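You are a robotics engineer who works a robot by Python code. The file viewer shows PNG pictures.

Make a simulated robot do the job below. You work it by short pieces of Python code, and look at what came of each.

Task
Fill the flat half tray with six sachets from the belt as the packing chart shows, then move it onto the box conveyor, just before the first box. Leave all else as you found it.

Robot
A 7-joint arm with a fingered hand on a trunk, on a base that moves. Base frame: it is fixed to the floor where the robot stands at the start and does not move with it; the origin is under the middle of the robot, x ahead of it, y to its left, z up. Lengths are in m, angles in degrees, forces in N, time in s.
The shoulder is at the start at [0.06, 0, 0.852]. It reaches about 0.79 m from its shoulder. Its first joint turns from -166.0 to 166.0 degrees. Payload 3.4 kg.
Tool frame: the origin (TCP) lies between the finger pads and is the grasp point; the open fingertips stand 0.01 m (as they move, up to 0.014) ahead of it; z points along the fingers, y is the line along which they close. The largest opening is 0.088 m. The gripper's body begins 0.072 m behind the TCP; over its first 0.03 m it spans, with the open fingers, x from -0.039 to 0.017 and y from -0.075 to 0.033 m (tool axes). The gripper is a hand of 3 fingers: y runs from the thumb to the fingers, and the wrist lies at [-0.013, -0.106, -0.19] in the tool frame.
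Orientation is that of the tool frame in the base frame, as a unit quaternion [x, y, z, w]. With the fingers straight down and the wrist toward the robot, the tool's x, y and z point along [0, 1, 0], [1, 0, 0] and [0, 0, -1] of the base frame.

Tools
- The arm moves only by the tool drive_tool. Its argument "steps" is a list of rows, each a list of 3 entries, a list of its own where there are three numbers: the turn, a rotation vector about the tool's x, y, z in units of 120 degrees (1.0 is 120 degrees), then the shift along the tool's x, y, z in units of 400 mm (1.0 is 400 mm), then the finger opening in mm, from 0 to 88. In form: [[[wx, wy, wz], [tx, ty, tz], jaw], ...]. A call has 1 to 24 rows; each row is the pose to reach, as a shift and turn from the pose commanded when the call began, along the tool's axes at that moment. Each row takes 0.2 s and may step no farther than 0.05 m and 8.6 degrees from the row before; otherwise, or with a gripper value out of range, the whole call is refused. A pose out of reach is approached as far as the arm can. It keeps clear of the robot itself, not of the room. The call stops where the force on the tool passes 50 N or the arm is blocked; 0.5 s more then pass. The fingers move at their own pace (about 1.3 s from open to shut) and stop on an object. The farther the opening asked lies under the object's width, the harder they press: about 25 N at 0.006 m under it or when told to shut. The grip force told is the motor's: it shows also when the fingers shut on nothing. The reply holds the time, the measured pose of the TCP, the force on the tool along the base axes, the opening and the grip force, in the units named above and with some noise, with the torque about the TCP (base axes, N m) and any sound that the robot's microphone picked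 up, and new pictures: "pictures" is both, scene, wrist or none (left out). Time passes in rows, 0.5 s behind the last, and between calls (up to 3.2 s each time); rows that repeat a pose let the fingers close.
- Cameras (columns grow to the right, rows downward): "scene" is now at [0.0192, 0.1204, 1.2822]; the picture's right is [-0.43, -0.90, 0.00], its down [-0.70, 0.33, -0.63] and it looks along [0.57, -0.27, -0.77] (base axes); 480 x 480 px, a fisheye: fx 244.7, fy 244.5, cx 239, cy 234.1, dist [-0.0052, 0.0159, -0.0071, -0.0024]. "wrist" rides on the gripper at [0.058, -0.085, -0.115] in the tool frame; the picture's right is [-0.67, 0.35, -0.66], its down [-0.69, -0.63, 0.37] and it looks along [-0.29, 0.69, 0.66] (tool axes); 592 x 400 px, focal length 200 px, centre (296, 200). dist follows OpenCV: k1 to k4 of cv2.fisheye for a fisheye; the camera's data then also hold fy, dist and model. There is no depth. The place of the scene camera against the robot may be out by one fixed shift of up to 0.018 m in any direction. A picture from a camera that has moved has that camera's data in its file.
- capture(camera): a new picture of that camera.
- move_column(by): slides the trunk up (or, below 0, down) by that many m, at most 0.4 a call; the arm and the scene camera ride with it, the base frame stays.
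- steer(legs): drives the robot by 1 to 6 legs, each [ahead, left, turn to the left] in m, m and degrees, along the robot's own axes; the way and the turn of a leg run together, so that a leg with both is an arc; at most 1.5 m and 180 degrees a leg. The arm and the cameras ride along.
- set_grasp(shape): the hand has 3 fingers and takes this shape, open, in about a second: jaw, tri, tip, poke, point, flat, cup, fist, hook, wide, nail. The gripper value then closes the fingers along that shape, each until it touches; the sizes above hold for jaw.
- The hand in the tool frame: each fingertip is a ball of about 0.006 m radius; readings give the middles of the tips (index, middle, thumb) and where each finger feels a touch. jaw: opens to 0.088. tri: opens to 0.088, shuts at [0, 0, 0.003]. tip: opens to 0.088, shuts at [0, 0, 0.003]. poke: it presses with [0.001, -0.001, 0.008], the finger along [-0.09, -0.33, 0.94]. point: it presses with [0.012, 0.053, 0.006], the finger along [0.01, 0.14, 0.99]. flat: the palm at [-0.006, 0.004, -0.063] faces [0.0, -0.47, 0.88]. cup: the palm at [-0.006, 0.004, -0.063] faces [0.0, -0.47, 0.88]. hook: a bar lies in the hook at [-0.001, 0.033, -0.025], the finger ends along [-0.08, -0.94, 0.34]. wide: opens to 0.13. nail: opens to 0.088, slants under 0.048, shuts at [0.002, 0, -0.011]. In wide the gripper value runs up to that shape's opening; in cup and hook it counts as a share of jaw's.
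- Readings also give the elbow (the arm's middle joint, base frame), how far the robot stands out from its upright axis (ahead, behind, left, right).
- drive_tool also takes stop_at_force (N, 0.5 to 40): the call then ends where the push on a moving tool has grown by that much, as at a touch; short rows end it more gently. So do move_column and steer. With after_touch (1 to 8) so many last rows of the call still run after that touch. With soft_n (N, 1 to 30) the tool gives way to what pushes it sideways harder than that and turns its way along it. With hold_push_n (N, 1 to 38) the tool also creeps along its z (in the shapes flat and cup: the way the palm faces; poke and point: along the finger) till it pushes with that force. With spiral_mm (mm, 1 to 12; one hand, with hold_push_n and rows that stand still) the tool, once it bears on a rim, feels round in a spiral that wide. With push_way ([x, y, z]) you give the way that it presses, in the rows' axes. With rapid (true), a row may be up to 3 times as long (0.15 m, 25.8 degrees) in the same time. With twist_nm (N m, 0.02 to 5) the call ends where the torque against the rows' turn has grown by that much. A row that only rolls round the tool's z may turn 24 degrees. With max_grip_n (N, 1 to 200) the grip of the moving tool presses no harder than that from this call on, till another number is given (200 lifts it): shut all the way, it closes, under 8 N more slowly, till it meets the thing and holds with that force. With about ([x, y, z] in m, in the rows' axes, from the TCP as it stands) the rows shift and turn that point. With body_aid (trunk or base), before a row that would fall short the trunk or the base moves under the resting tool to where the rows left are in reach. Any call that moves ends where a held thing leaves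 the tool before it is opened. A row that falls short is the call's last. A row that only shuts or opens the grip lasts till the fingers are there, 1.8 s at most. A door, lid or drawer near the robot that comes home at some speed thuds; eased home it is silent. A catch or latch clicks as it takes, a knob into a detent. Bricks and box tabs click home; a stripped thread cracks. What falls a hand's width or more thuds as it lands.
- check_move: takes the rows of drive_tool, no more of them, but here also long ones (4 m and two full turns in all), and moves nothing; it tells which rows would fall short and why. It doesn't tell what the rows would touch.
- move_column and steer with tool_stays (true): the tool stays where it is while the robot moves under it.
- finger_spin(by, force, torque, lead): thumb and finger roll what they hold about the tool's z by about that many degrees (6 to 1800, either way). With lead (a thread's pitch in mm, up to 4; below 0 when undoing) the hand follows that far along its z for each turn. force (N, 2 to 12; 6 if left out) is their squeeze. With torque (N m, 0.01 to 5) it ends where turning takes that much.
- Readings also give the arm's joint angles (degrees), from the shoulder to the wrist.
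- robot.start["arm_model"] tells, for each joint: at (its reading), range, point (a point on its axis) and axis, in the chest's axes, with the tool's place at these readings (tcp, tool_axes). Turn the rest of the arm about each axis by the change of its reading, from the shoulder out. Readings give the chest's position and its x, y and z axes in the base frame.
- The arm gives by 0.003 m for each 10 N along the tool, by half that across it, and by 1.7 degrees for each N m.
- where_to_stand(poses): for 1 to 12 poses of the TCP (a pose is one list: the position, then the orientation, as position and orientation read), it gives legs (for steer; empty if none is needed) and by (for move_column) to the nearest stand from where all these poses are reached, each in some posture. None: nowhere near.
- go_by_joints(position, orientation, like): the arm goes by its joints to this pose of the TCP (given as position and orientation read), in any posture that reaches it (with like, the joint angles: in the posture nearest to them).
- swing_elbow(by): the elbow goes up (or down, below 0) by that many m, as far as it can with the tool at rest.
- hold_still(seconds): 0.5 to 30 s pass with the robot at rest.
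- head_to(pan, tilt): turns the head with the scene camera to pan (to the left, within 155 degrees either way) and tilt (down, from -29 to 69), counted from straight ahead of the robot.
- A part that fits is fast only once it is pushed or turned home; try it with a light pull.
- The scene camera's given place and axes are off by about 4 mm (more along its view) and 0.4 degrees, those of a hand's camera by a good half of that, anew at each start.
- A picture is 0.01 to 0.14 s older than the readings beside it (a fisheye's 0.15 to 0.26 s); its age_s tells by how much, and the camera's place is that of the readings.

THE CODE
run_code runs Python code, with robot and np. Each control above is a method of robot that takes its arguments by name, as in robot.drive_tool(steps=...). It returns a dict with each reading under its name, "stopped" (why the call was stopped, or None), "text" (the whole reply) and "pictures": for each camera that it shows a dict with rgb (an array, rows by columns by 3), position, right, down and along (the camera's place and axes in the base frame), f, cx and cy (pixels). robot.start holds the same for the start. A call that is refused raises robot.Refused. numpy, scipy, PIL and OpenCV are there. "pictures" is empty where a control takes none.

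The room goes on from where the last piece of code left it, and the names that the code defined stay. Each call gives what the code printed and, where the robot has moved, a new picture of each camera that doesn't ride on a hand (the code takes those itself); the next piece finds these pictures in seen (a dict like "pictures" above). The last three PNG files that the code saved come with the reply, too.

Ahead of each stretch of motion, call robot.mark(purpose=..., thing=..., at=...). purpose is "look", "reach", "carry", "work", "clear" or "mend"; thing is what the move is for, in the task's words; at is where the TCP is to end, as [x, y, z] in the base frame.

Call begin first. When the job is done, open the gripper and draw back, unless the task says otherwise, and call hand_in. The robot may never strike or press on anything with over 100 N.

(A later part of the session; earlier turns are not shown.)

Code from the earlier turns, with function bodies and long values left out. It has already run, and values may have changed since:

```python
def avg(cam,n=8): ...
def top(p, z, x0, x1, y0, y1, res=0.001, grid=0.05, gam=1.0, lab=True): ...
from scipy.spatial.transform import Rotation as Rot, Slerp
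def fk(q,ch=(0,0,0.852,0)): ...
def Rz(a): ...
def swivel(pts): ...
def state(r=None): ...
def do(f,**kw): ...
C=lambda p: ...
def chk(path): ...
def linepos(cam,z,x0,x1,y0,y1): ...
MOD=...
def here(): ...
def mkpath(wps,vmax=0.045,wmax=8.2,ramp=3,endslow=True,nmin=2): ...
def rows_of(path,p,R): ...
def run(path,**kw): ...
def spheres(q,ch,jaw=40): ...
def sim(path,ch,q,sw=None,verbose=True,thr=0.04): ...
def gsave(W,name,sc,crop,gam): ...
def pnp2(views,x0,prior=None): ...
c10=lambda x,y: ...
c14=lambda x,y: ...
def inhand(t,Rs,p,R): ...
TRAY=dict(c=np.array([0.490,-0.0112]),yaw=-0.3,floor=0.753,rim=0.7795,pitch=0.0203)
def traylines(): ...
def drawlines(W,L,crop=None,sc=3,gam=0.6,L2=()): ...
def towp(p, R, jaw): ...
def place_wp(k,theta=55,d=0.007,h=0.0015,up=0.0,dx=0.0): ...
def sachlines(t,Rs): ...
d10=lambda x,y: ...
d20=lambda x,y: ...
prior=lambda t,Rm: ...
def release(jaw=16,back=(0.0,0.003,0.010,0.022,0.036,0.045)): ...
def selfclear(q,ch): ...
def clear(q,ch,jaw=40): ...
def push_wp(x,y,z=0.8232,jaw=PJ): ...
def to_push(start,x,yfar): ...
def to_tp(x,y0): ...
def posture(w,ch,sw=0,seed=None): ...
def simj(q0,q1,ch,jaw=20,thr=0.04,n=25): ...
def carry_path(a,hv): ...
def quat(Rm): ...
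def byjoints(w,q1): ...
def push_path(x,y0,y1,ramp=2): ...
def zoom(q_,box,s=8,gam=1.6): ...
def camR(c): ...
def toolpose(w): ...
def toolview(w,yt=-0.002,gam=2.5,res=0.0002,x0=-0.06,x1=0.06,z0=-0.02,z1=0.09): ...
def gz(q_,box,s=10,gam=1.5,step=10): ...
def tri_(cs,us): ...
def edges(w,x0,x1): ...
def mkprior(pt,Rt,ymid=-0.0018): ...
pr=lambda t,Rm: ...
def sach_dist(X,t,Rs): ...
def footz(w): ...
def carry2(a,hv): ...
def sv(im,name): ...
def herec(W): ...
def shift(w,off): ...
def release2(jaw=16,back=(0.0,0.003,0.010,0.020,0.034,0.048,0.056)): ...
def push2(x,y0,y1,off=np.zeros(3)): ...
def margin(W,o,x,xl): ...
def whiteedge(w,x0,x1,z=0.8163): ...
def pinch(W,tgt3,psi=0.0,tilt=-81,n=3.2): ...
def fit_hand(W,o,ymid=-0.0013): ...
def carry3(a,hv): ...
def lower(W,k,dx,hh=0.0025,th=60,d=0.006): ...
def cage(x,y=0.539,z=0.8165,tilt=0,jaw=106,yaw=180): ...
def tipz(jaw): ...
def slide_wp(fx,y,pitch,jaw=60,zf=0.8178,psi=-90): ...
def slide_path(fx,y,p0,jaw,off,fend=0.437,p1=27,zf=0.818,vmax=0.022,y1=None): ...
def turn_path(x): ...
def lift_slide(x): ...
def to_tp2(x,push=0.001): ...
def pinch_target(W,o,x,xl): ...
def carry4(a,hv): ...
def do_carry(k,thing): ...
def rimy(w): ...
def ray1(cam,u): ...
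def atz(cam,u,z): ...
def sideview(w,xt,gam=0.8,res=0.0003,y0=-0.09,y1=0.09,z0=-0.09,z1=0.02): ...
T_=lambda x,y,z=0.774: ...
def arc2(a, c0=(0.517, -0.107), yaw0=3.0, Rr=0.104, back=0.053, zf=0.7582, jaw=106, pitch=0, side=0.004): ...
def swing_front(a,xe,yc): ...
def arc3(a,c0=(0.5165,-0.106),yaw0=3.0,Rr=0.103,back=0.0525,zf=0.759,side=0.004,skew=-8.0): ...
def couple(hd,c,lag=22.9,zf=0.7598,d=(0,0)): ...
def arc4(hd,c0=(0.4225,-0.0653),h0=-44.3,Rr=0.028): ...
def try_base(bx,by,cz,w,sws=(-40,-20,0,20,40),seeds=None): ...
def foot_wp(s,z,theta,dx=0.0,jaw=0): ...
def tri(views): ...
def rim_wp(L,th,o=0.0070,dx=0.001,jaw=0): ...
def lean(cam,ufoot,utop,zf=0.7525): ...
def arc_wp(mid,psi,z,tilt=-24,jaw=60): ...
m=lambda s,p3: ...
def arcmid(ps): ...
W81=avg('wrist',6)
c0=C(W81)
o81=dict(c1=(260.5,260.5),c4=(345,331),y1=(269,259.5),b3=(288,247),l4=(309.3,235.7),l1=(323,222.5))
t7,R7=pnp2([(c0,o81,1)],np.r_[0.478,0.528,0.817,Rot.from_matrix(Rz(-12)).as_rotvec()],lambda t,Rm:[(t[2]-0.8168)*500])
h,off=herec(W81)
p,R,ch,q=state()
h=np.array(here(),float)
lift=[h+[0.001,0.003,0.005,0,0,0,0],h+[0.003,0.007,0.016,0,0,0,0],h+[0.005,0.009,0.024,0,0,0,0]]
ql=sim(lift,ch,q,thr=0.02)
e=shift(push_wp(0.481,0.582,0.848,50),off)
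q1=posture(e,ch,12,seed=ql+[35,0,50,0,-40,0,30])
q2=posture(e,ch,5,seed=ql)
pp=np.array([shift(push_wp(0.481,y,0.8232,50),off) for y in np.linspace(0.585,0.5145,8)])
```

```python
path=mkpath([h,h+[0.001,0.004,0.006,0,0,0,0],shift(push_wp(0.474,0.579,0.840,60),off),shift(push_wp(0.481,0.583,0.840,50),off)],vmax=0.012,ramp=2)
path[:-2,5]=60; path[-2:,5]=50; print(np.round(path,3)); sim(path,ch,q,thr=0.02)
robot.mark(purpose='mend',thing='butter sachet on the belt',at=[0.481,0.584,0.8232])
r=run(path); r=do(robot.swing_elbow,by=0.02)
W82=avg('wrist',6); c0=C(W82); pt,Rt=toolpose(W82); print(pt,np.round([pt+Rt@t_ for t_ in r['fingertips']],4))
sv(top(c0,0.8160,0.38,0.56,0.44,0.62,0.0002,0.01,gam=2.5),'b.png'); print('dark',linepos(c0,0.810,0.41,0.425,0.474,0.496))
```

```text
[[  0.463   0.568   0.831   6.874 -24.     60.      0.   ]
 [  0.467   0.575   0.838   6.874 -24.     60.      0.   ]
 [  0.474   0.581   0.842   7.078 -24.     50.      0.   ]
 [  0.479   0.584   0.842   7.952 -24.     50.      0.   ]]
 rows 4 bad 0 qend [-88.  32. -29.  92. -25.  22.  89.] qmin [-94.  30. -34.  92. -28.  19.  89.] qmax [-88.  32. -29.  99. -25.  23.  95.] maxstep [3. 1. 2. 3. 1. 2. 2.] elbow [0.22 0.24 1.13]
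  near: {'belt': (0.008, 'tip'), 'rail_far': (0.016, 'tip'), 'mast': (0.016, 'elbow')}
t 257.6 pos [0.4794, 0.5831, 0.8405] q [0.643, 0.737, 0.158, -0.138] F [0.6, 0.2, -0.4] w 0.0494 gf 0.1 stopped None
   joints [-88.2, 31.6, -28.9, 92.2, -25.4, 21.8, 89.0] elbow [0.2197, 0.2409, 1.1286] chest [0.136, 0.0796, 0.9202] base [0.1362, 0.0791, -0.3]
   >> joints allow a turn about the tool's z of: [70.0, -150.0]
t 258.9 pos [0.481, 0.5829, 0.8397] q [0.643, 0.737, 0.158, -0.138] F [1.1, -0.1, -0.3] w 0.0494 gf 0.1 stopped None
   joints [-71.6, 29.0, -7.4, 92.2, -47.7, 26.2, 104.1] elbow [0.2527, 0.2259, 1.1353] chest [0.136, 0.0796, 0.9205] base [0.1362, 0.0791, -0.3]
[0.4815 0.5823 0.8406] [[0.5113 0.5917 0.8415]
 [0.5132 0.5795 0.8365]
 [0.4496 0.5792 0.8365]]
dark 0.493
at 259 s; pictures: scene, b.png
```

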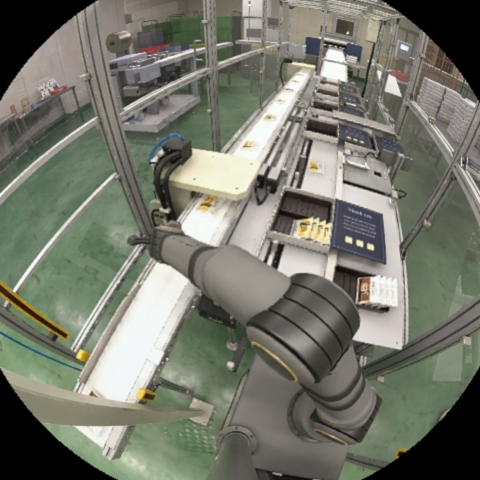

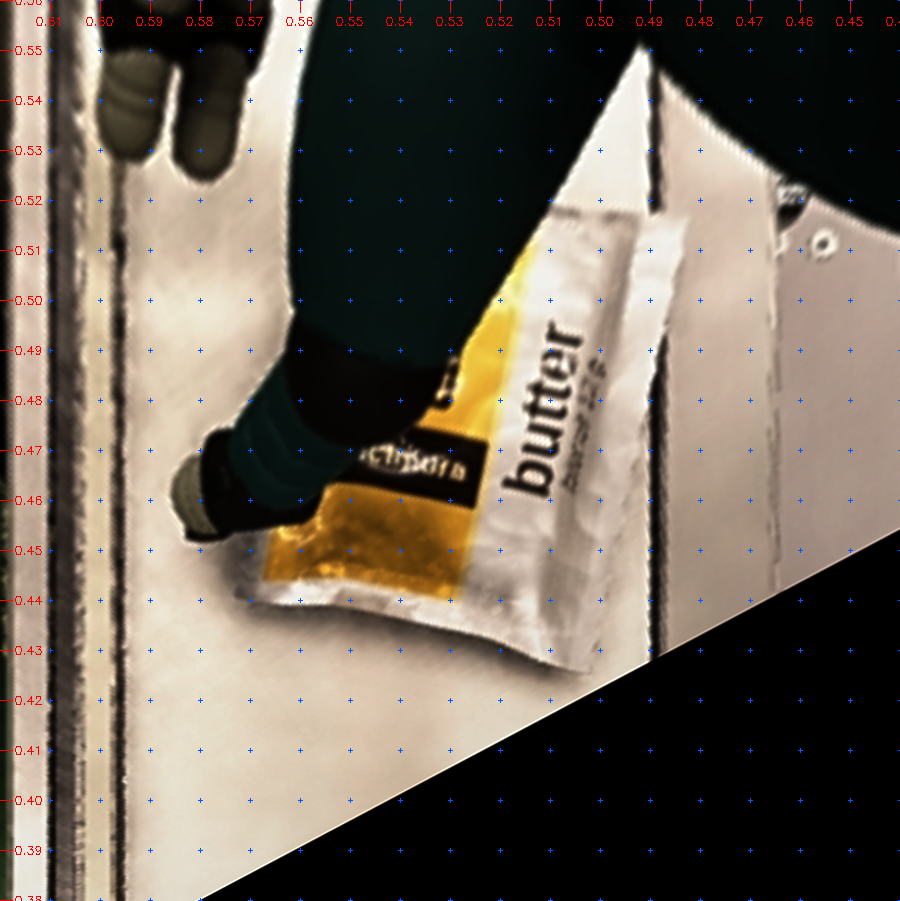

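```python
p,R,ch,q=state(); h,off=herec(W82); print(off)
P_=lambda y,z=0.8232: shift(push_wp(0.481,y,z,50),off)
path=np.vstack([mkpath([h,P_(0.5855,0.831),P_(0.585)],vmax=0.012,ramp=2),mkpath([P_(0.585),P_(0.5165)],vmax=0.010,ramp=2)]); print(len(path)); sim(path,ch,q,thr=0.03)
t_=chk(path)['text']; assert 'every row' in t_
robot.mark(purpose='work',thing='butter sachet to the belt edge',at=[0.481,0.5165,0.8232])
r=run(path)
W83=avg('wrist',6); c0=C(W83); pt,Rt=toolpose(W83); print(pt,np.round([pt+Rt@t_ for t_ in r['fingertips']],4))
sv(gz(W83,(250,195,400,375),7,1.3),'a.png'); sv(top(c0,0.8160,0.38,0.56,0.40,0.58,0.0002,0.01,gam=2.5),'b.png')
```

```text
[-0.0005  0.0006 -0.0009]
11
 rows 11 bad 0 qend [-76.  20. -16. 110. -59.  17. 115.] qmin [-76.  20. -16.  91. -59.  17. 104.] qmax [-72.  31.  -7. 110. -48.  26. 115.] maxstep [1. 2. 1. 3. 2. 1. 2.] elbow [0.23 0.19 1.15]
  near: {'belt': (0.0, 'tip'), 'rail_far': (0.002, 'tip')}
check: every row is in reach
fingertips at the last pose, as now bent (base frame): [[0.51, 0.528, 0.823], [0.512, 0.515, 0.818], [0.449, 0.514, 0.819]]
t 261.8 pos [0.4824, 0.5192, 0.8232] q [0.643, 0.737, 0.158, -0.138] F [0.4, -0.8, 0.2] w 0.0494 gf 0.0 stopped None
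   joints [-76.7, 20.4, -17.0, 109.8, -58.5, 17.1, 115.0] elbow [0.2377, 0.1958, 1.1549] chest [0.136, 0.0795, 0.9205] base [0.1362, 0.0791, -0.3]
   >> joints allow a turn about the tool's z of: [130.0, -10.0]
[0.481  0.5172 0.823 ] [[0.5109 0.5266 0.8239]
 [0.5127 0.5144 0.819 ]
 [0.4492 0.5141 0.8189]]
at 262 s; pictures: scene, a.png, b.png
```

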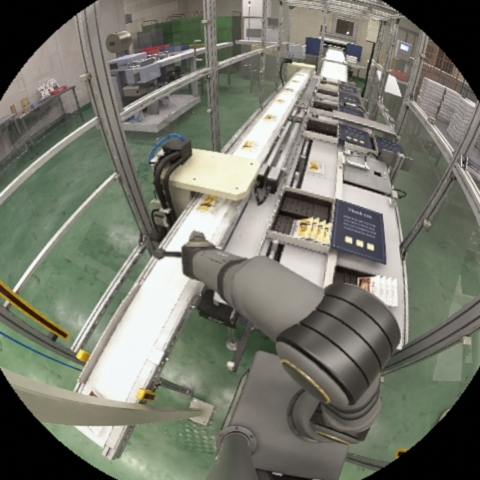

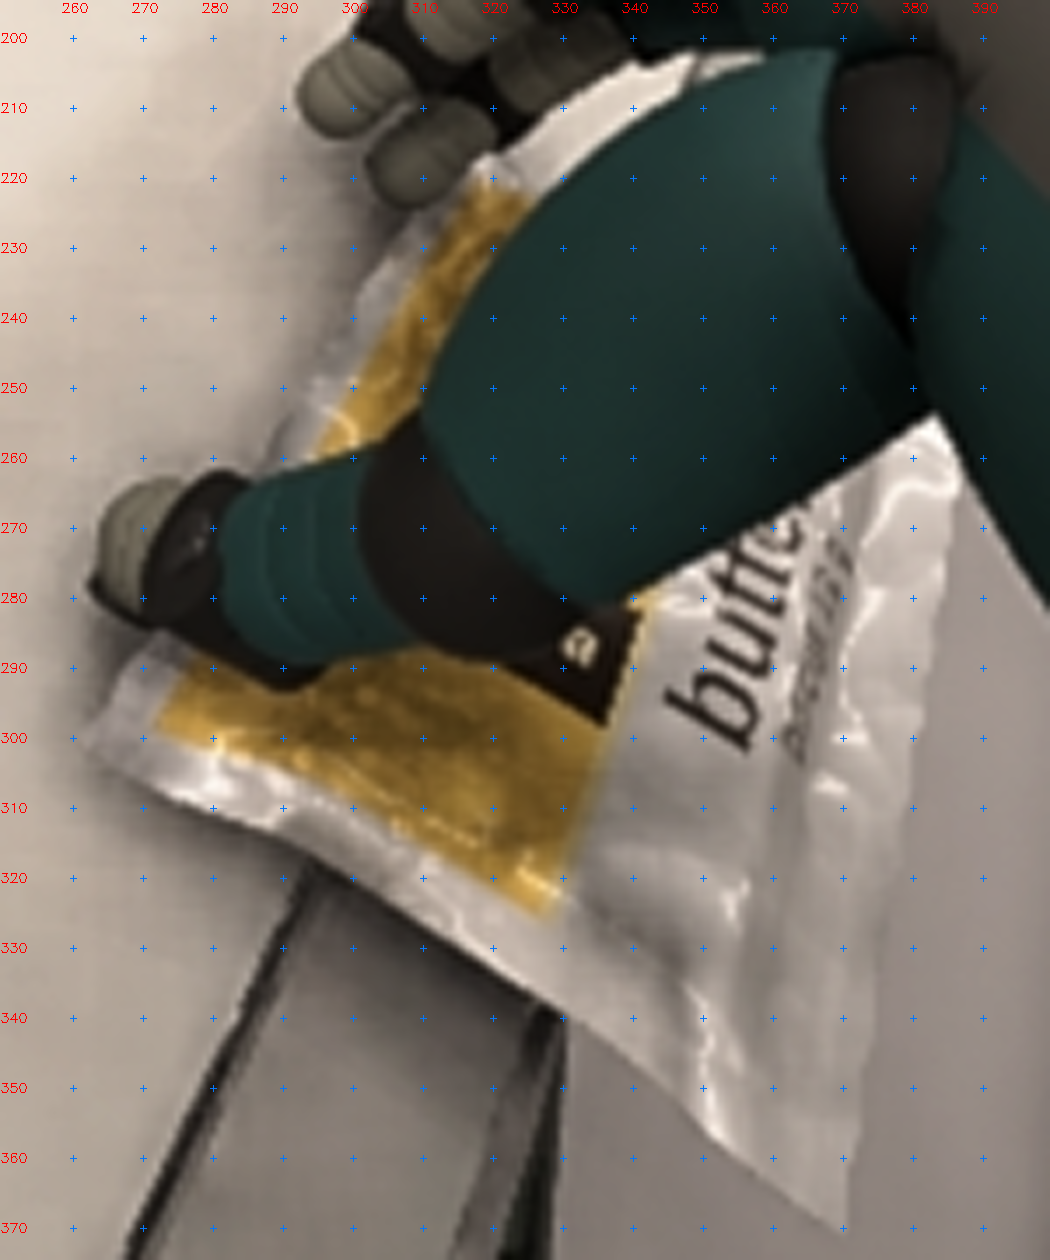

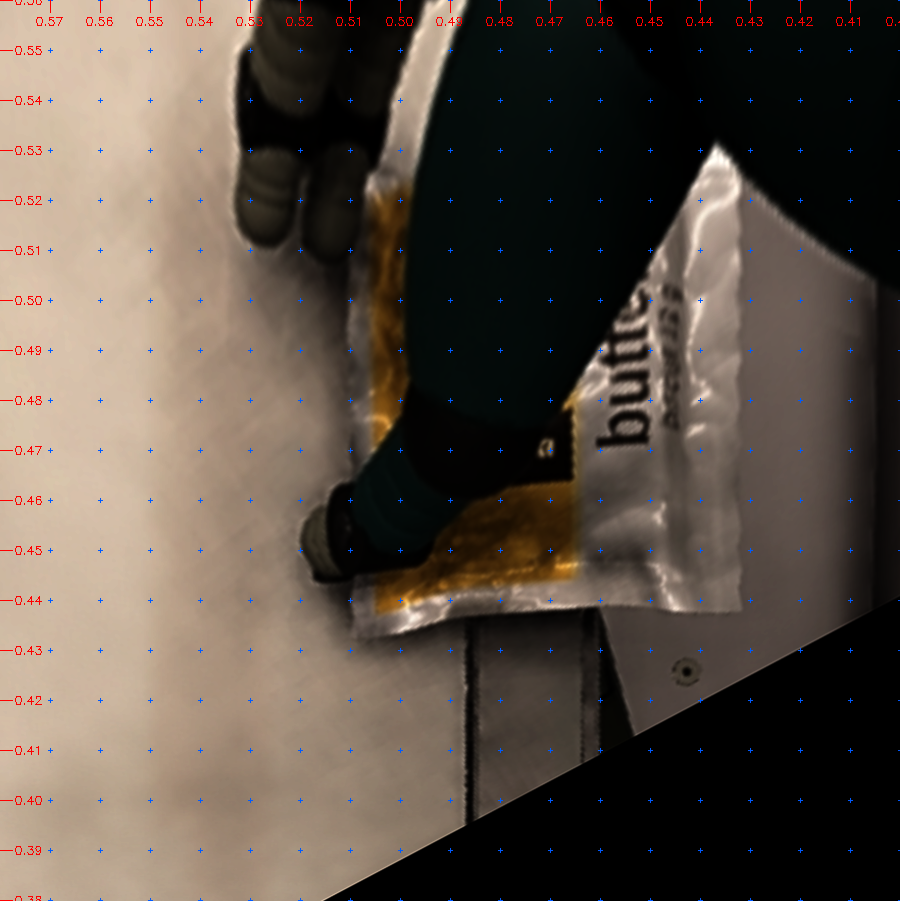

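```python
o=dict(y1=(271.5,299),y2=(327.5,326),y3=(318,220.3),c1=(261,301),c4=(370,371),b2=(336,298.5))
t8,R8=margin(W83,o,0.481,0.416)
p,R,ch,q=state()
path=to_tp2(0.481,push=0.003); print(len(path)); print(np.round(path,3)); sim(path,ch,q,thr=0.03); chk(path)
```

```text
res [-0.2  0.1  0.9 -0.4  0.1  0.1  0.   0.4 -0.6  0.4 -0.  -0.8]
centre [0.4798 0.4741 0.8197] [-10.6   0.8  -0. ] dark 0.4847 margin tilted 0.0129 level 0.0115
20
[[  0.482   0.516   0.823   7.952 -24.     50.      0.   ]
 [  0.482   0.516   0.824   7.952 -24.     50.      0.   ]
 [  0.482   0.517   0.828   7.952 -24.     50.      0.   ]
 [  0.482   0.519   0.842   7.821 -24.045  50.      0.   ]
 [  0.482   0.509   0.857   3.102 -25.706  50.      0.   ]
 [  0.481   0.495   0.864  -4.163 -28.414  50.      0.   ]
 [  0.481   0.483   0.866 -11.268 -31.516  49.898   0.   ]
 [  0.481   0.471   0.867 -18.168 -35.05   49.073   0.   ]
 [  0.481   0.46    0.867 -24.911 -38.877  47.628   0.   ]
 [  0.481   0.45    0.868 -31.535 -42.908  45.796   0.   ]
 [  0.481   0.441   0.868 -38.082 -47.064  43.801   0.   ]
 [  0.481   0.433   0.868 -44.597 -51.268  41.859   0.   ]
 [  0.481   0.426   0.868 -51.127 -55.449  40.19    0.   ]
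 [  0.481   0.419   0.867 -57.647 -59.646  38.655   0.   ]
 [  0.481   0.413   0.862 -64.085 -63.967  36.948   0.   ]
 [  0.481   0.407   0.854 -70.491 -68.336  35.387   0.   ]
 [  0.481   0.403   0.846 -76.918 -72.674  34.302   0.   ]
 [  0.481   0.402   0.836 -83.417 -76.903  34.      0.   ]
 [  0.481   0.406   0.826 -87.801 -79.642  34.      0.   ]
 [  0.481   0.409   0.82  -90.    -81.     34.      0.   ]]
 rows 20 bad 0 qend [-52.  13. -23. 128.  76.  43.  61.] qmin [-77.  -0. -24. 108. -58.  17.  61.] qmax [-52.  20. -13. 129.  76.  43. 124.] maxstep [ 3.  4.  2.  2. 16.  6. 12.] elbow [0.26 0.14 1.17]
  near: {'belt': (0.001, 'tip'), 'table': (0.024, 'pip'), 'sideguide': (0.014, 'pip')}
check: every row is in reach
fingertips at the last pose, as now bent (base frame): [[0.485, 0.406, 0.789], [0.471, 0.405, 0.789], [0.479, 0.415, 0.851]]
at 262 s; pictures: scene
```

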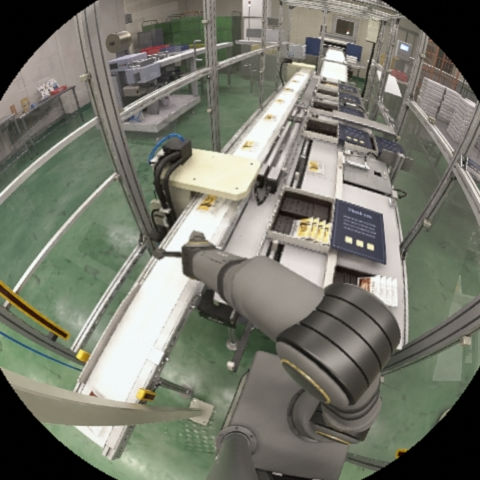

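```python
path=to_tp2(0.4805,push=0.0048); t_=chk(path)['text']; assert 'every row' in t_
robot.mark(purpose='reach',thing='butter sachet at the belt edge',at=[0.4805,0.450,0.8176])
r=run(path)
W84=avg('wrist',6); print(toolpose(W84)[0]); sv(gz(W84,(190,190,310,300),9,2.5),'a.png')
```

```text
check: every row is in reach
fingertips at the last pose, as now bent (base frame): [[0.484, 0.406, 0.789], [0.47, 0.405, 0.789], [0.479, 0.415, 0.851]]
t 266.4 pos [0.4801, 0.4067, 0.8213] q [0.762, 0.004, -0.002, -0.648] F [0.3, -0.5, 0.2] w 0.0342 gf 0.1 stopped None
   joints [-52.5, 12.5, -23.5, 128.0, 74.9, 43.5, 60.4] elbow [0.2613, 0.1409, 1.1706] chest [0.1361, 0.0792, 0.9205] base [0.1362, 0.0791, -0.3]
   >> joints allow a turn about the tool's z of: [150.0, -20.0]
[0.48   0.4066 0.8225]
at 266 s; pictures: scene, a.png
```

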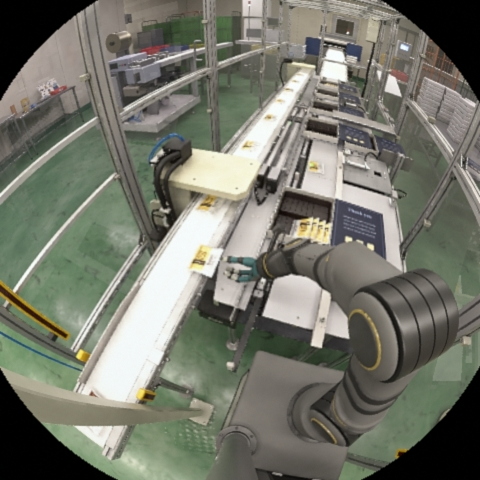

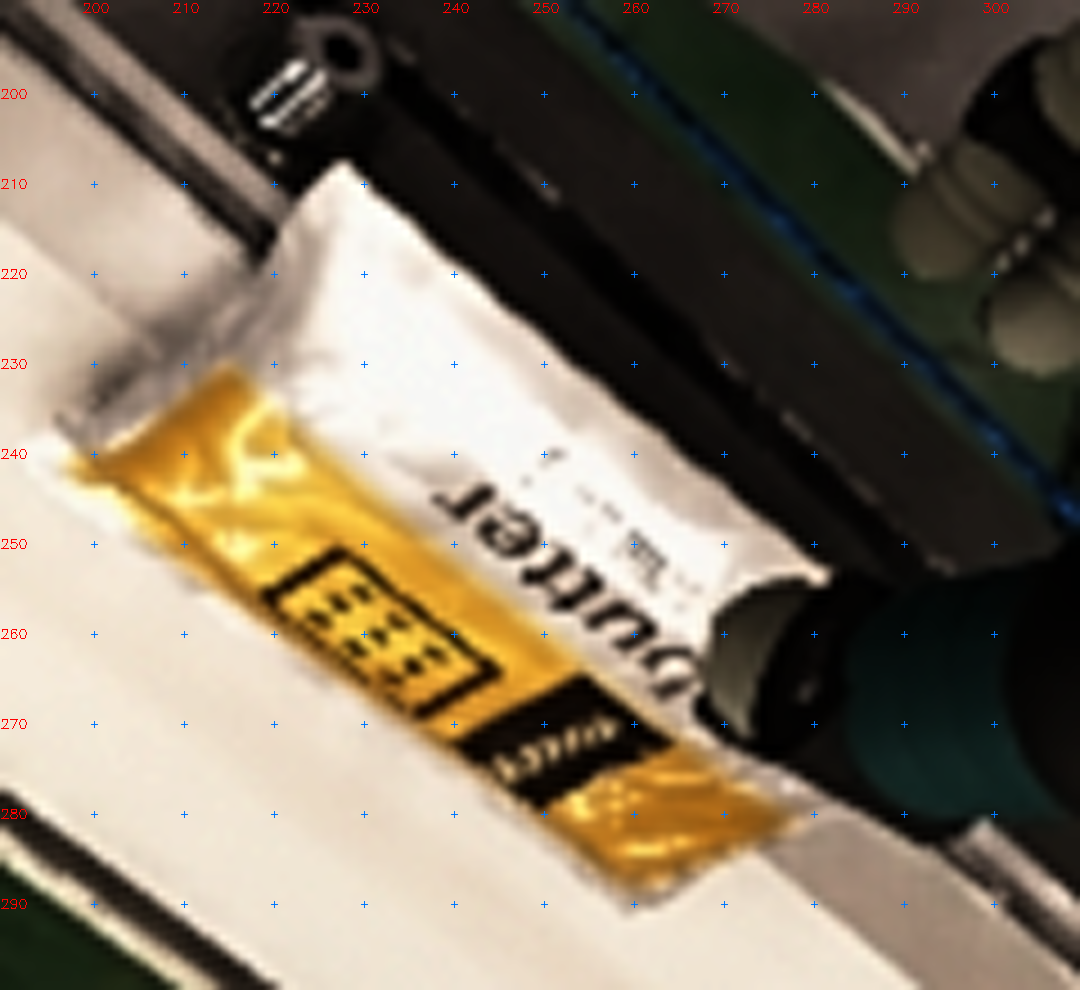

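```python
o=dict(y1=(260,288.5),y2=(278,280.3),y3=(196.5,241),y4=(215.3,229.7),c3=(227.7,207),c1=(259.7,291),l2=(227,250.3),l3=(245.3,264.2),l1=(218.7,256.3),l4=(235.7,269.7),b1=(254,264.3),b2=(264.7,272))
tg,ps=pinch_target(W84,o,0.4805,0.55); print(tg,ps)
```

```text
res [-0.4 -0.1  0.7  0.3  0.2 -0.1  0.5  0.6 -0.3 -0.1  0.4  0.2  0.4 -0.1 -0.2 -0.4 -0.5  0.3 -0.7 -0.3  0.2 -0.1 -0.4 -0.1]
[0.4806 0.4692 0.8182] [ 0.7 -0.7  1.4] [np.float64(0.489), np.float64(0.465), np.float64(0.4597)] dz 0.0012 dy -0.001
[np.float64(0.4814082334041859), np.float64(0.44904654940361266), np.float64(0.8187810361402766)] 1.421568505943057
at 266 s; pictures: none, as the robot has not moved
```

```python
r=pinch(W84,tg,ps)
W85=avg('wrist',6); print(toolpose(W85)[0]); sv(gz(W85,(200,175,350,300),8,1.8),'a.png')
```

```text
t 268.2 pos [0.4812, 0.4506, 0.8167] q [0.762, 0.01, -0.007, -0.648] F [0.6, 0.6, 0.6] w 0.0342 gf 0.0 stopped None
   joints [-54.6, 17.9, -20.0, 121.8, 77.5, 41.5, 63.3] elbow [0.2713, 0.1661, 1.1613] chest [0.1362, 0.0793, 0.9205] base [0.1362, 0.0791, -0.3]
   >> joints allow a turn about the tool's z of: [150.0, -20.0]
t 269.9 pos [0.4807, 0.4486, 0.8161] q [0.762, 0.009, -0.006, -0.648] F [0.3, -1.5, 1.2] w 0.0061 gf 3.1 stopped None
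   joints [-54.5, 17.9, -20.1, 121.8, 77.4, 41.6, 63.2] elbow [0.2713, 0.1661, 1.1613] chest [0.1362, 0.0791, 0.9205] base [0.1362, 0.0791, -0.3]
   >> mean force: [-0.09, -0.79, -0.09]
   >> touch: [[0.006, 0.0047, 0.0034], [-0.0072, 0.0052, 0.0075], [0.0008, -0.0071, 0.0028]]
   >> joints allow a turn about the tool's z of: [150.0, -20.0]
   tips [[0.0046, 0.0075, 0.0035], [-0.009, 0.008, 0.004], [-0.0001, -0.0105, 0.0029]]
[0.4805 0.4478 0.8165]
at 270 s; pictures: scene, a.png
```

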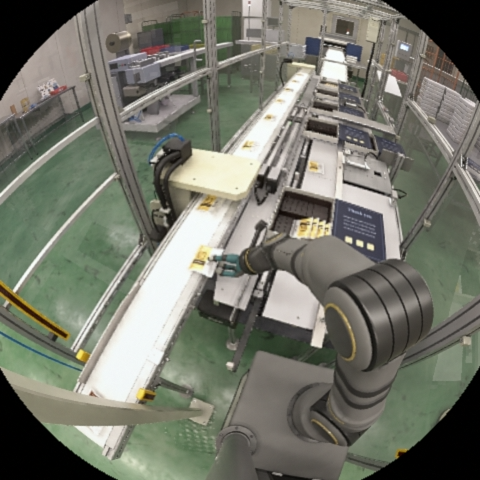

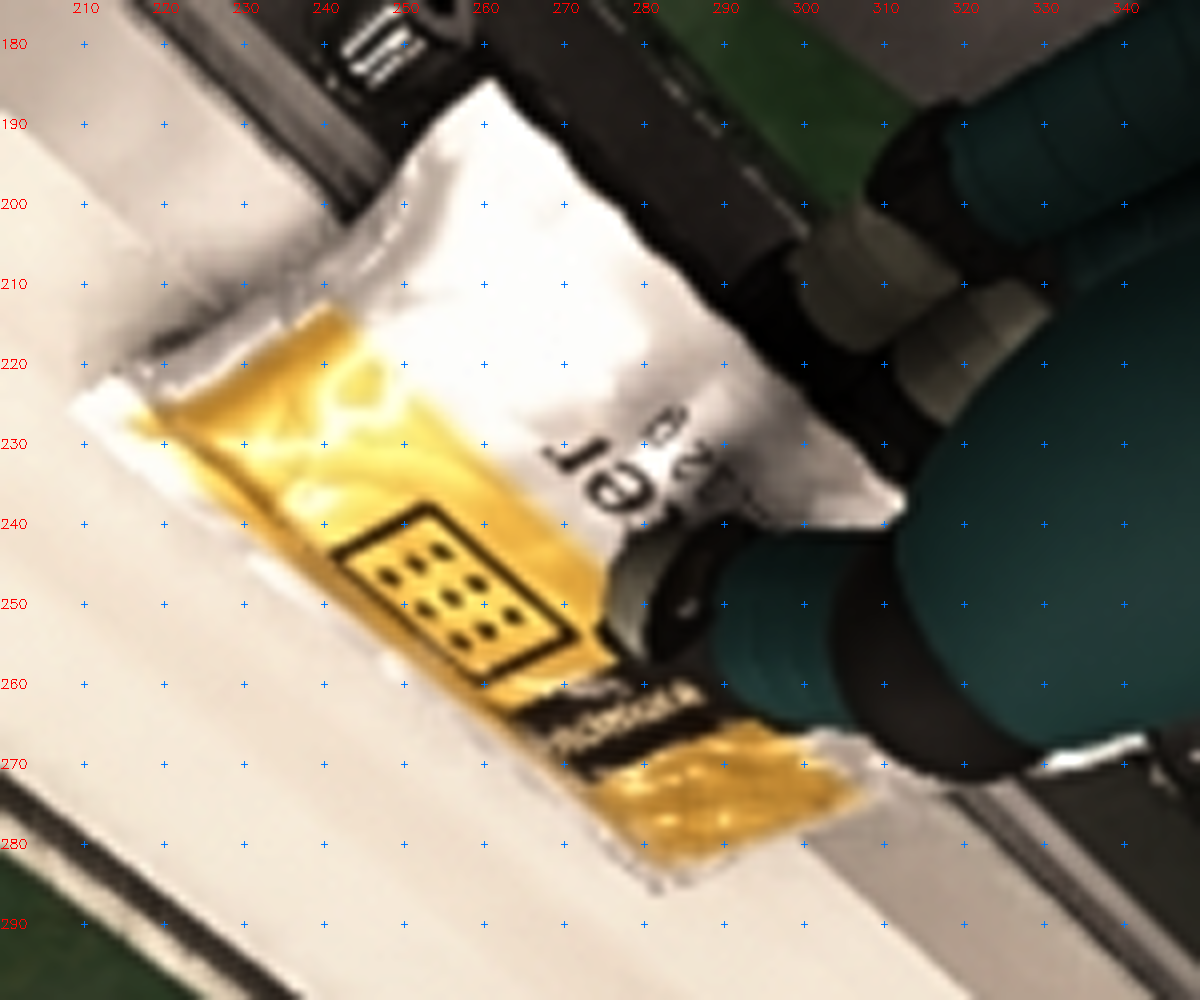

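```python
o=dict(y1=(282.5,283.3),y2=(308.5,273.5),y3=(215.5,227.5),y4=(240.5,212),c3=(260.7,183.7),c2=(207.7,225.7),c1=(282,286.5),l2=(253,237.5),l3=(271.7,254),l1=(240.7,243.7),l4=(259,260.3))
TH,RH=fit_hand(W85,o,-0.0013)
TRAY.update(c=np.array([0.5535,0.0235]),yaw=-1.0,rim=0.778,floor=0.752)
def carry5(a,hv):
    a=np.array(a,float)
    return [a,a+[0,-0.002,0.02,0,0,0,0],[a[0]+0.004,a[1]-0.018,0.866,-90,a[4],0,a[6]],[0.515,0.26,0.888,-90,-68,0,0],[0.548,hv[1]+0.05,0.878,0.5*(hv[3]-90),-34,0,0.5*hv[6]],hv]
p,R,ch,q=state(); hv=place_wp(5,66,0.006,up=0.036,dx=0); print(np.round(hv,3))
path=mkpath(carry5(here(),hv),ramp=4); print(len(path)); sim(path,ch,q,thr=0.035)
print(np.round([footz(w).mean(0) for w in path],3).T); t_=chk(path)['text']
```

```text
res [ 0.1 -0.2  0.8  0.8 -1.1 -1.2  1.3  0.8 -0.5 -0.3  0.4 -0.4  0.3 -0.2 -0.2 -0.1  0.4  0.  -0.8  1.4 -0.9  0.2  0.7]
centre in tool [ 0.0009 -0.0038  0.0189] rot vs nominal (sachet xyz) [10.3 -0.5 -1.5] pinch in sachet [-0.0005 -0.0158  0.0018]
[  0.553   0.025   0.84  -96.818 -13.841   0.      5.479]
16
 rows 16 bad 0 qend [-41.   9. -42. 113. -20.  63.  99.] qmin [-56.  -3. -42. 109. -20.  42.  63.] qmax [-37.  18. -20. 124.  77.  70.  99.] maxstep [3. 4. 3. 3. 8. 4. 5.] elbow [0.26 0.1  1.17]
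  near: {'belt': (0.0, 'tip'), 'stack': (0.026, 'tip')}
[[0.481 0.482 0.487 0.495 0.502 0.51  0.517 0.525 0.532 0.539 0.545 0.549 0.552 0.553 0.554 0.554]
 [0.503 0.499 0.478 0.438 0.397 0.355 0.313 0.27  0.227 0.183 0.144 0.11  0.082 0.063 0.053 0.048]
 [0.828 0.849 0.87  0.878 0.881 0.88  0.877 0.872 0.864 0.855 0.847 0.837 0.822 0.806 0.795 0.789]]
check: every row is in reach
fingertips at the last pose, as now bent (base frame): [[0.557, 0.019, 0.833], [0.543, 0.02, 0.832], [0.553, 0.038, 0.838]]
at 270 s; pictures: scene
```

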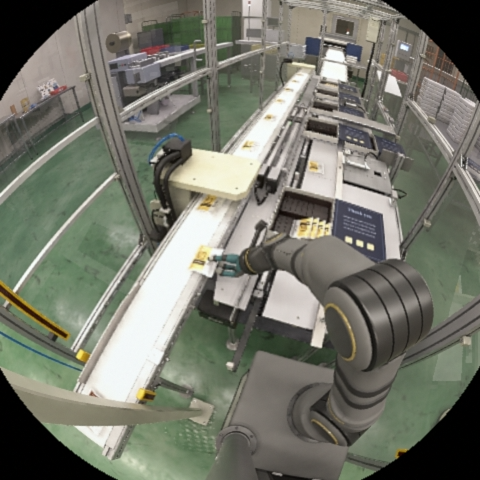

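```python
nom=np.array([[1,0,0],[0,0,1],[0,-1,0.]]).T
RH=nom@Rot.from_euler('xyz',[7,-1,-1.0],degrees=True).as_matrix(); TH=np.array([0.0008,-0.003,0.019])
hv=place_wp(5,66,0.006,up=0.036,dx=0); path=mkpath(carry5(here(),hv),ramp=4); print(len(path)); sim(path,ch,q,thr=0.03)
t_=chk(path)['text']; assert 'every row' in t_ and len(path)<=24
robot.mark(purpose='carry',thing='butter sachet to slot 5',at=[float(v) for v in place_wp(5,66,0.006)[:3]])
r=run(path); print(r['fingertips'])
W86=avg('wrist',6); pt,Rt=toolpose(W86)
sv(drawlines(W86,traylines(),(150,140,400,370),5,0.8,sachlines(Rt@TH+pt,Rt@RH)),'a.png'); sv(gz(W86,(200,175,350,300),8,1.0),'b.png')
```

```text
15
 rows 15 bad 0 qend [-39.   8. -42. 113. -16.  62.  96.] qmin [-56.  -3. -42. 110. -16.  42.  63.] qmax [-37.  18. -20. 124.  77.  69.  96.] maxstep [3. 5. 3. 3. 8. 4. 5.] elbow [0.26 0.1  1.17]
  near: {'belt': (0.001, 'tip'), 'stack': (0.025, 'tip')}
check: every row is in reach
fingertips at the last pose, as now bent (base frame): [[0.557, 0.019, 0.832], [0.543, 0.02, 0.832], [0.553, 0.038, 0.838]]
t 274.0 pos [0.5539, 0.0265, 0.8369] q [0.988, -0.016, -0.009, -0.151] F [0.4, -0.2, -0.5] w 0.0059 gf 3.5 stopped None
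   joints [-41.3, 9.3, -45.6, 113.5, -14.9, 61.3, 94.6] elbow [0.2633, 0.1064, 1.172] chest [0.1371, 0.0797, 0.9219] base [0.1362, 0.0791, -0.3]
   >> touch: [[0.0043, 0.0024, 0.0033], [-0.0088, 0.0019, 0.0027], [0.0005, -0.0069, 0.0028]]
   >> joints allow a turn about the tool's z of: [120.0, -280.0]
[[0.0049, 0.007, 0.003], [-0.0093, 0.0075, 0.0035], [-0.0002, -0.013, 0.003]]
at 274 s; pictures: scene, a.png, b.png
```

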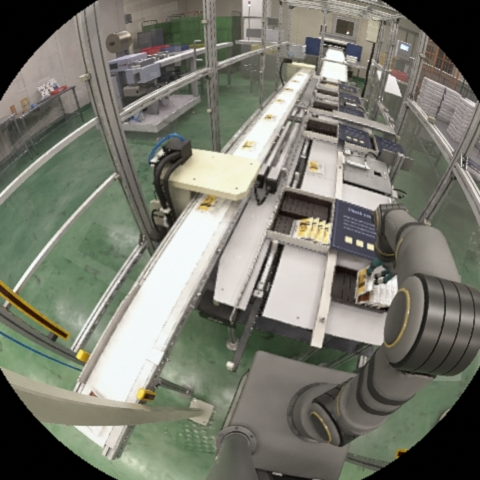

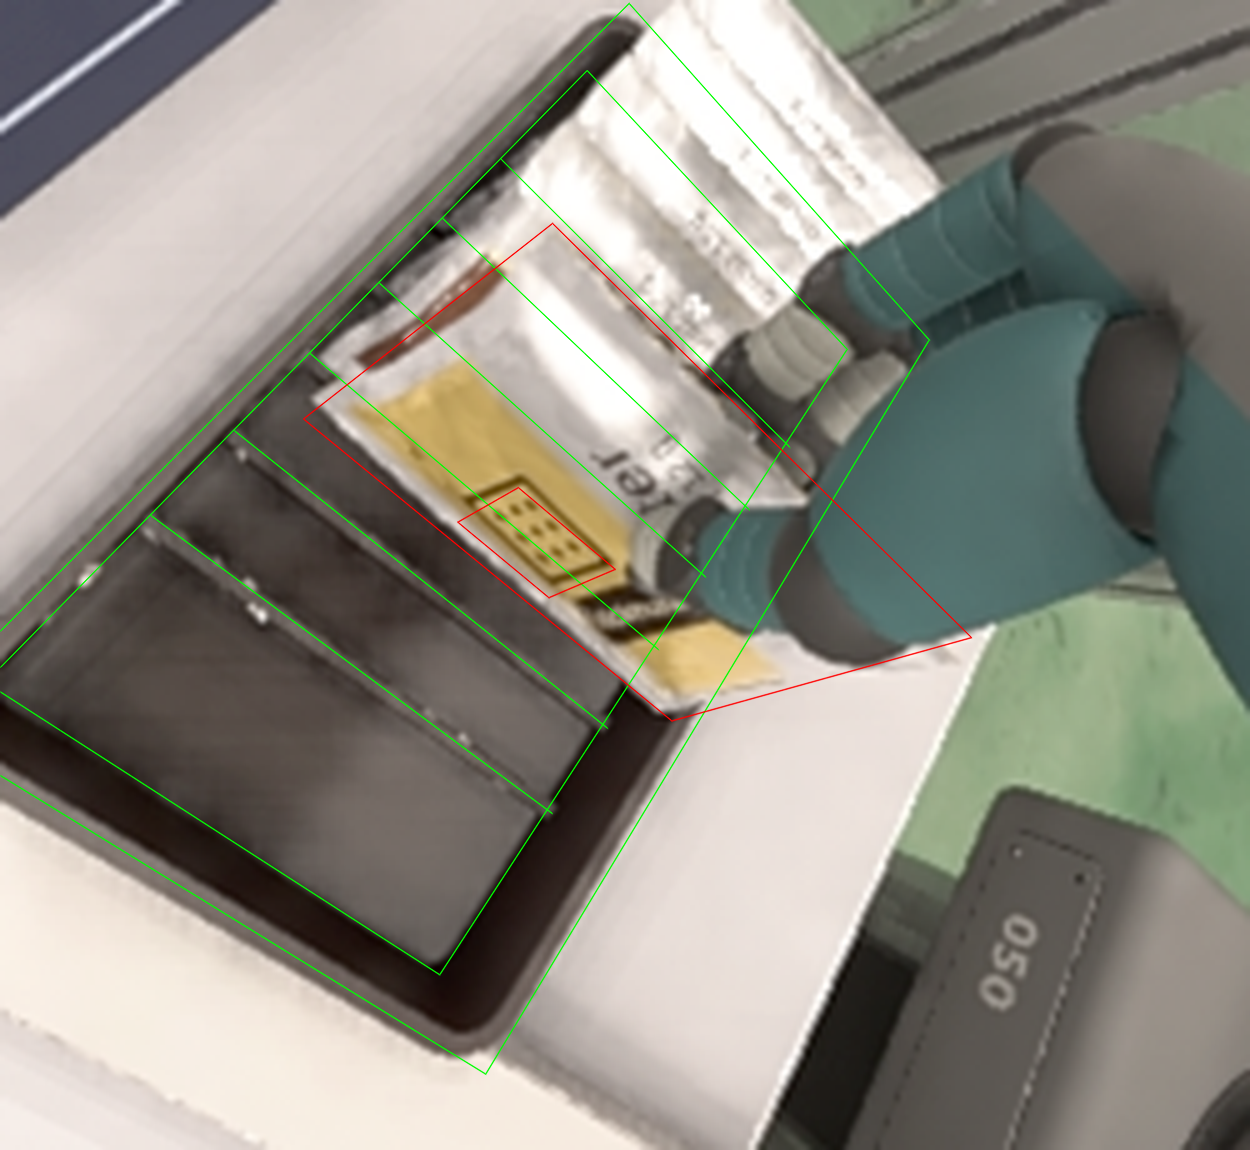

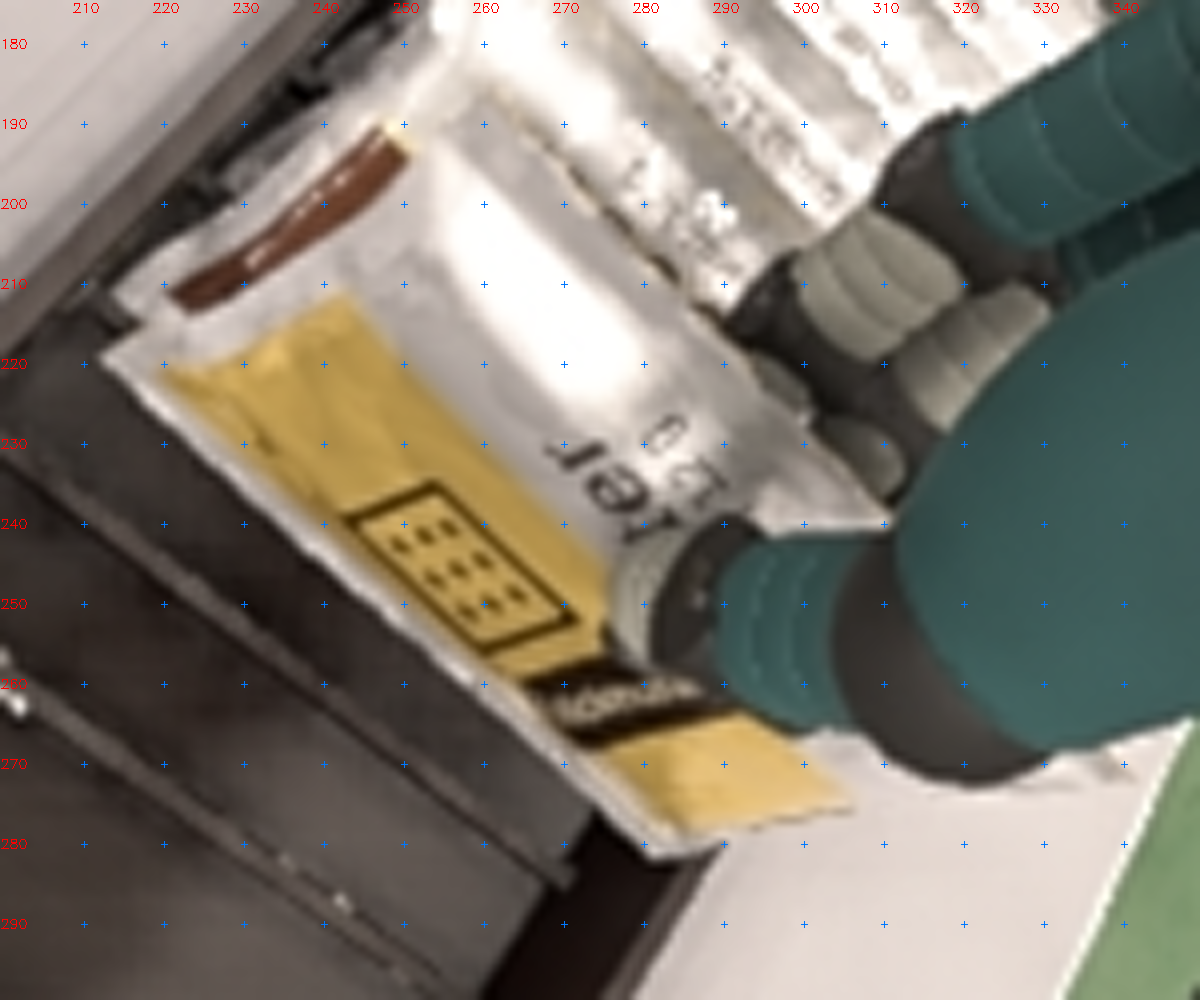

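```python
o=dict(y1=(285,279),y2=(306.5,275.5),y3=(219.5,221),y4=(242,211),c2=(211.7,219),c1=(281,282),l2=(253.5,234.7),l3=(271.5,251.7),l1=(242.5,239.5),l4=(260.3,256.3))
TH,RH=fit_hand(W86,o,-0.0028); pt,Rt=toolpose(W86)
print('foot',np.round([Rt@(TH+RH@MOD[k])+pt for k in('c1','c2')],4), Rot.from_matrix(Rt@RH).as_euler('ZXY',degrees=True),pt)
c0=C(W86); sv(np.hstack([top(c0,0.7565,0.48,0.63,0.02,0.13,0.0002,0.01,gam=0.6),top(c0,0.778,0.48,0.63,0.02,0.13,0.0002,0.01,gam=0.6)]),'a.png'); print(c0['position'])
print(np.round(place_wp(5,66,0.006,h=0.002),4))
```

```text
res [-1.3  0.1  1.7 -0.1 -0.6 -0.9 -0.   0.   1.6 -0.5  2.6 -0.2 -0.4  0.3  0.3  0.6 -0.7  0.9 -1.1  0.1  0.6]
centre in tool [ 0.0015 -0.0029  0.0184] rot vs nominal (sachet xyz) [ 1.9  1.5 -1.6] pinch in sachet [-0.0011 -0.0154  0.0004]
foot [[0.5083 0.048  0.7859]
 [0.6013 0.0428 0.7845]] [ -2.7453 -70.6784   0.7085] [0.5532 0.0251 0.8362]
[0.6185 0.0729 0.9732]
[  0.5526   0.0238   0.8029 -92.4048 -22.0699   0.       3.1684]
at 274 s; pictures: a.png
```

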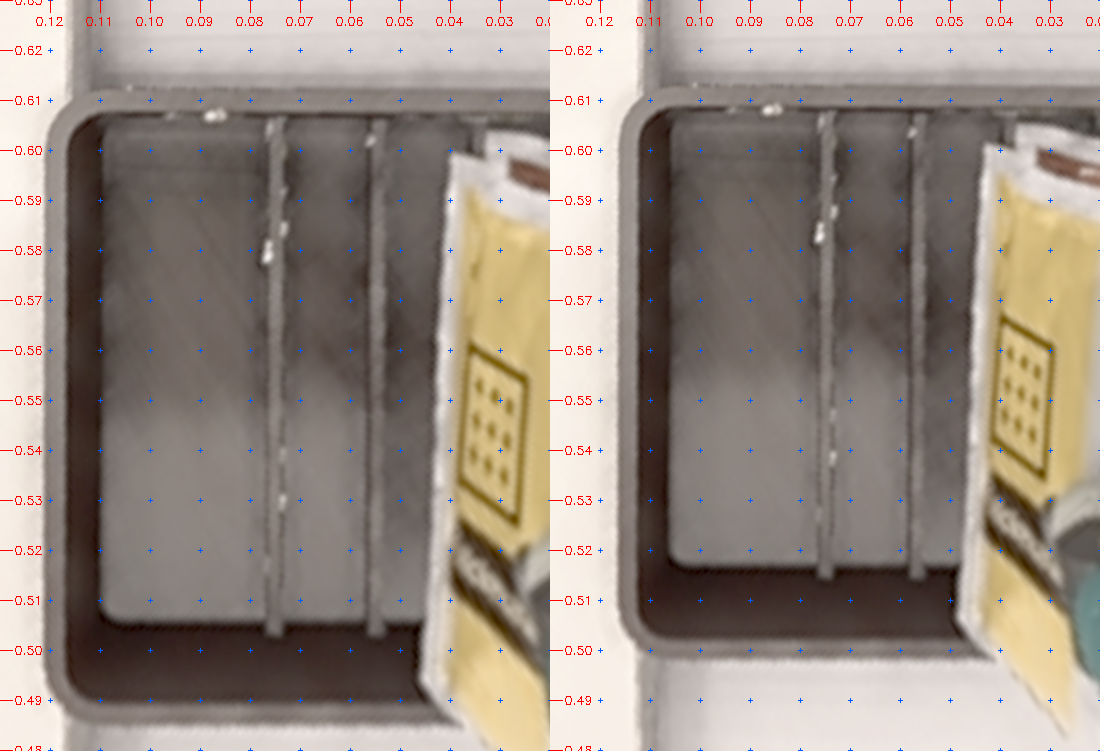

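```python
TRAY.update(c=np.array([0.5545,0.0237]),yaw=-0.5)
W87=lower(W86,5,0.0,hh=0.0025,th=66,d=0.0055)
pt,Rt=toolpose(W87); print('foot',np.round([Rt@(TH+RH@MOD[k])+pt for k in('c1','c2')],4))
sv(gz(W87,(190,150,350,300),7,1.0),'b.png')
```

```text
t 275.9 pos [0.552, 0.0262, 0.8046] q [0.982, 0.012, -0.012, -0.19] F [-0.8, -0.1, -0.4] w 0.0038 gf 3.4 stopped None
   joints [-37.1, 12.4, -44.6, 116.6, -8.0, 53.6, 86.2] elbow [0.2741, 0.1088, 1.1694] chest [0.1371, 0.0797, 0.9219] base [0.1362, 0.0791, -0.3]
   >> touch: [[0.0045, 0.0037, 0.003], [-0.0089, 0.0037, 0.0032], [0.0006, -0.0064, 0.0032]]
   >> joints allow a turn about the tool's z of: [120.0, -50.0]
[[0.0048, 0.0084, 0.004], [-0.0087, 0.0069, 0.0034], [0.0002, -0.0113, 0.0032]]
[0.5521 0.0269 0.8047] [  0.5536   0.0245   0.8034 -92.4048 -22.0699   0.       3.6684]
foot [[0.5062 0.0514 0.756 ]
 [0.5994 0.0511 0.7549]]
at 277 s; pictures: scene, a.png, b.png
```

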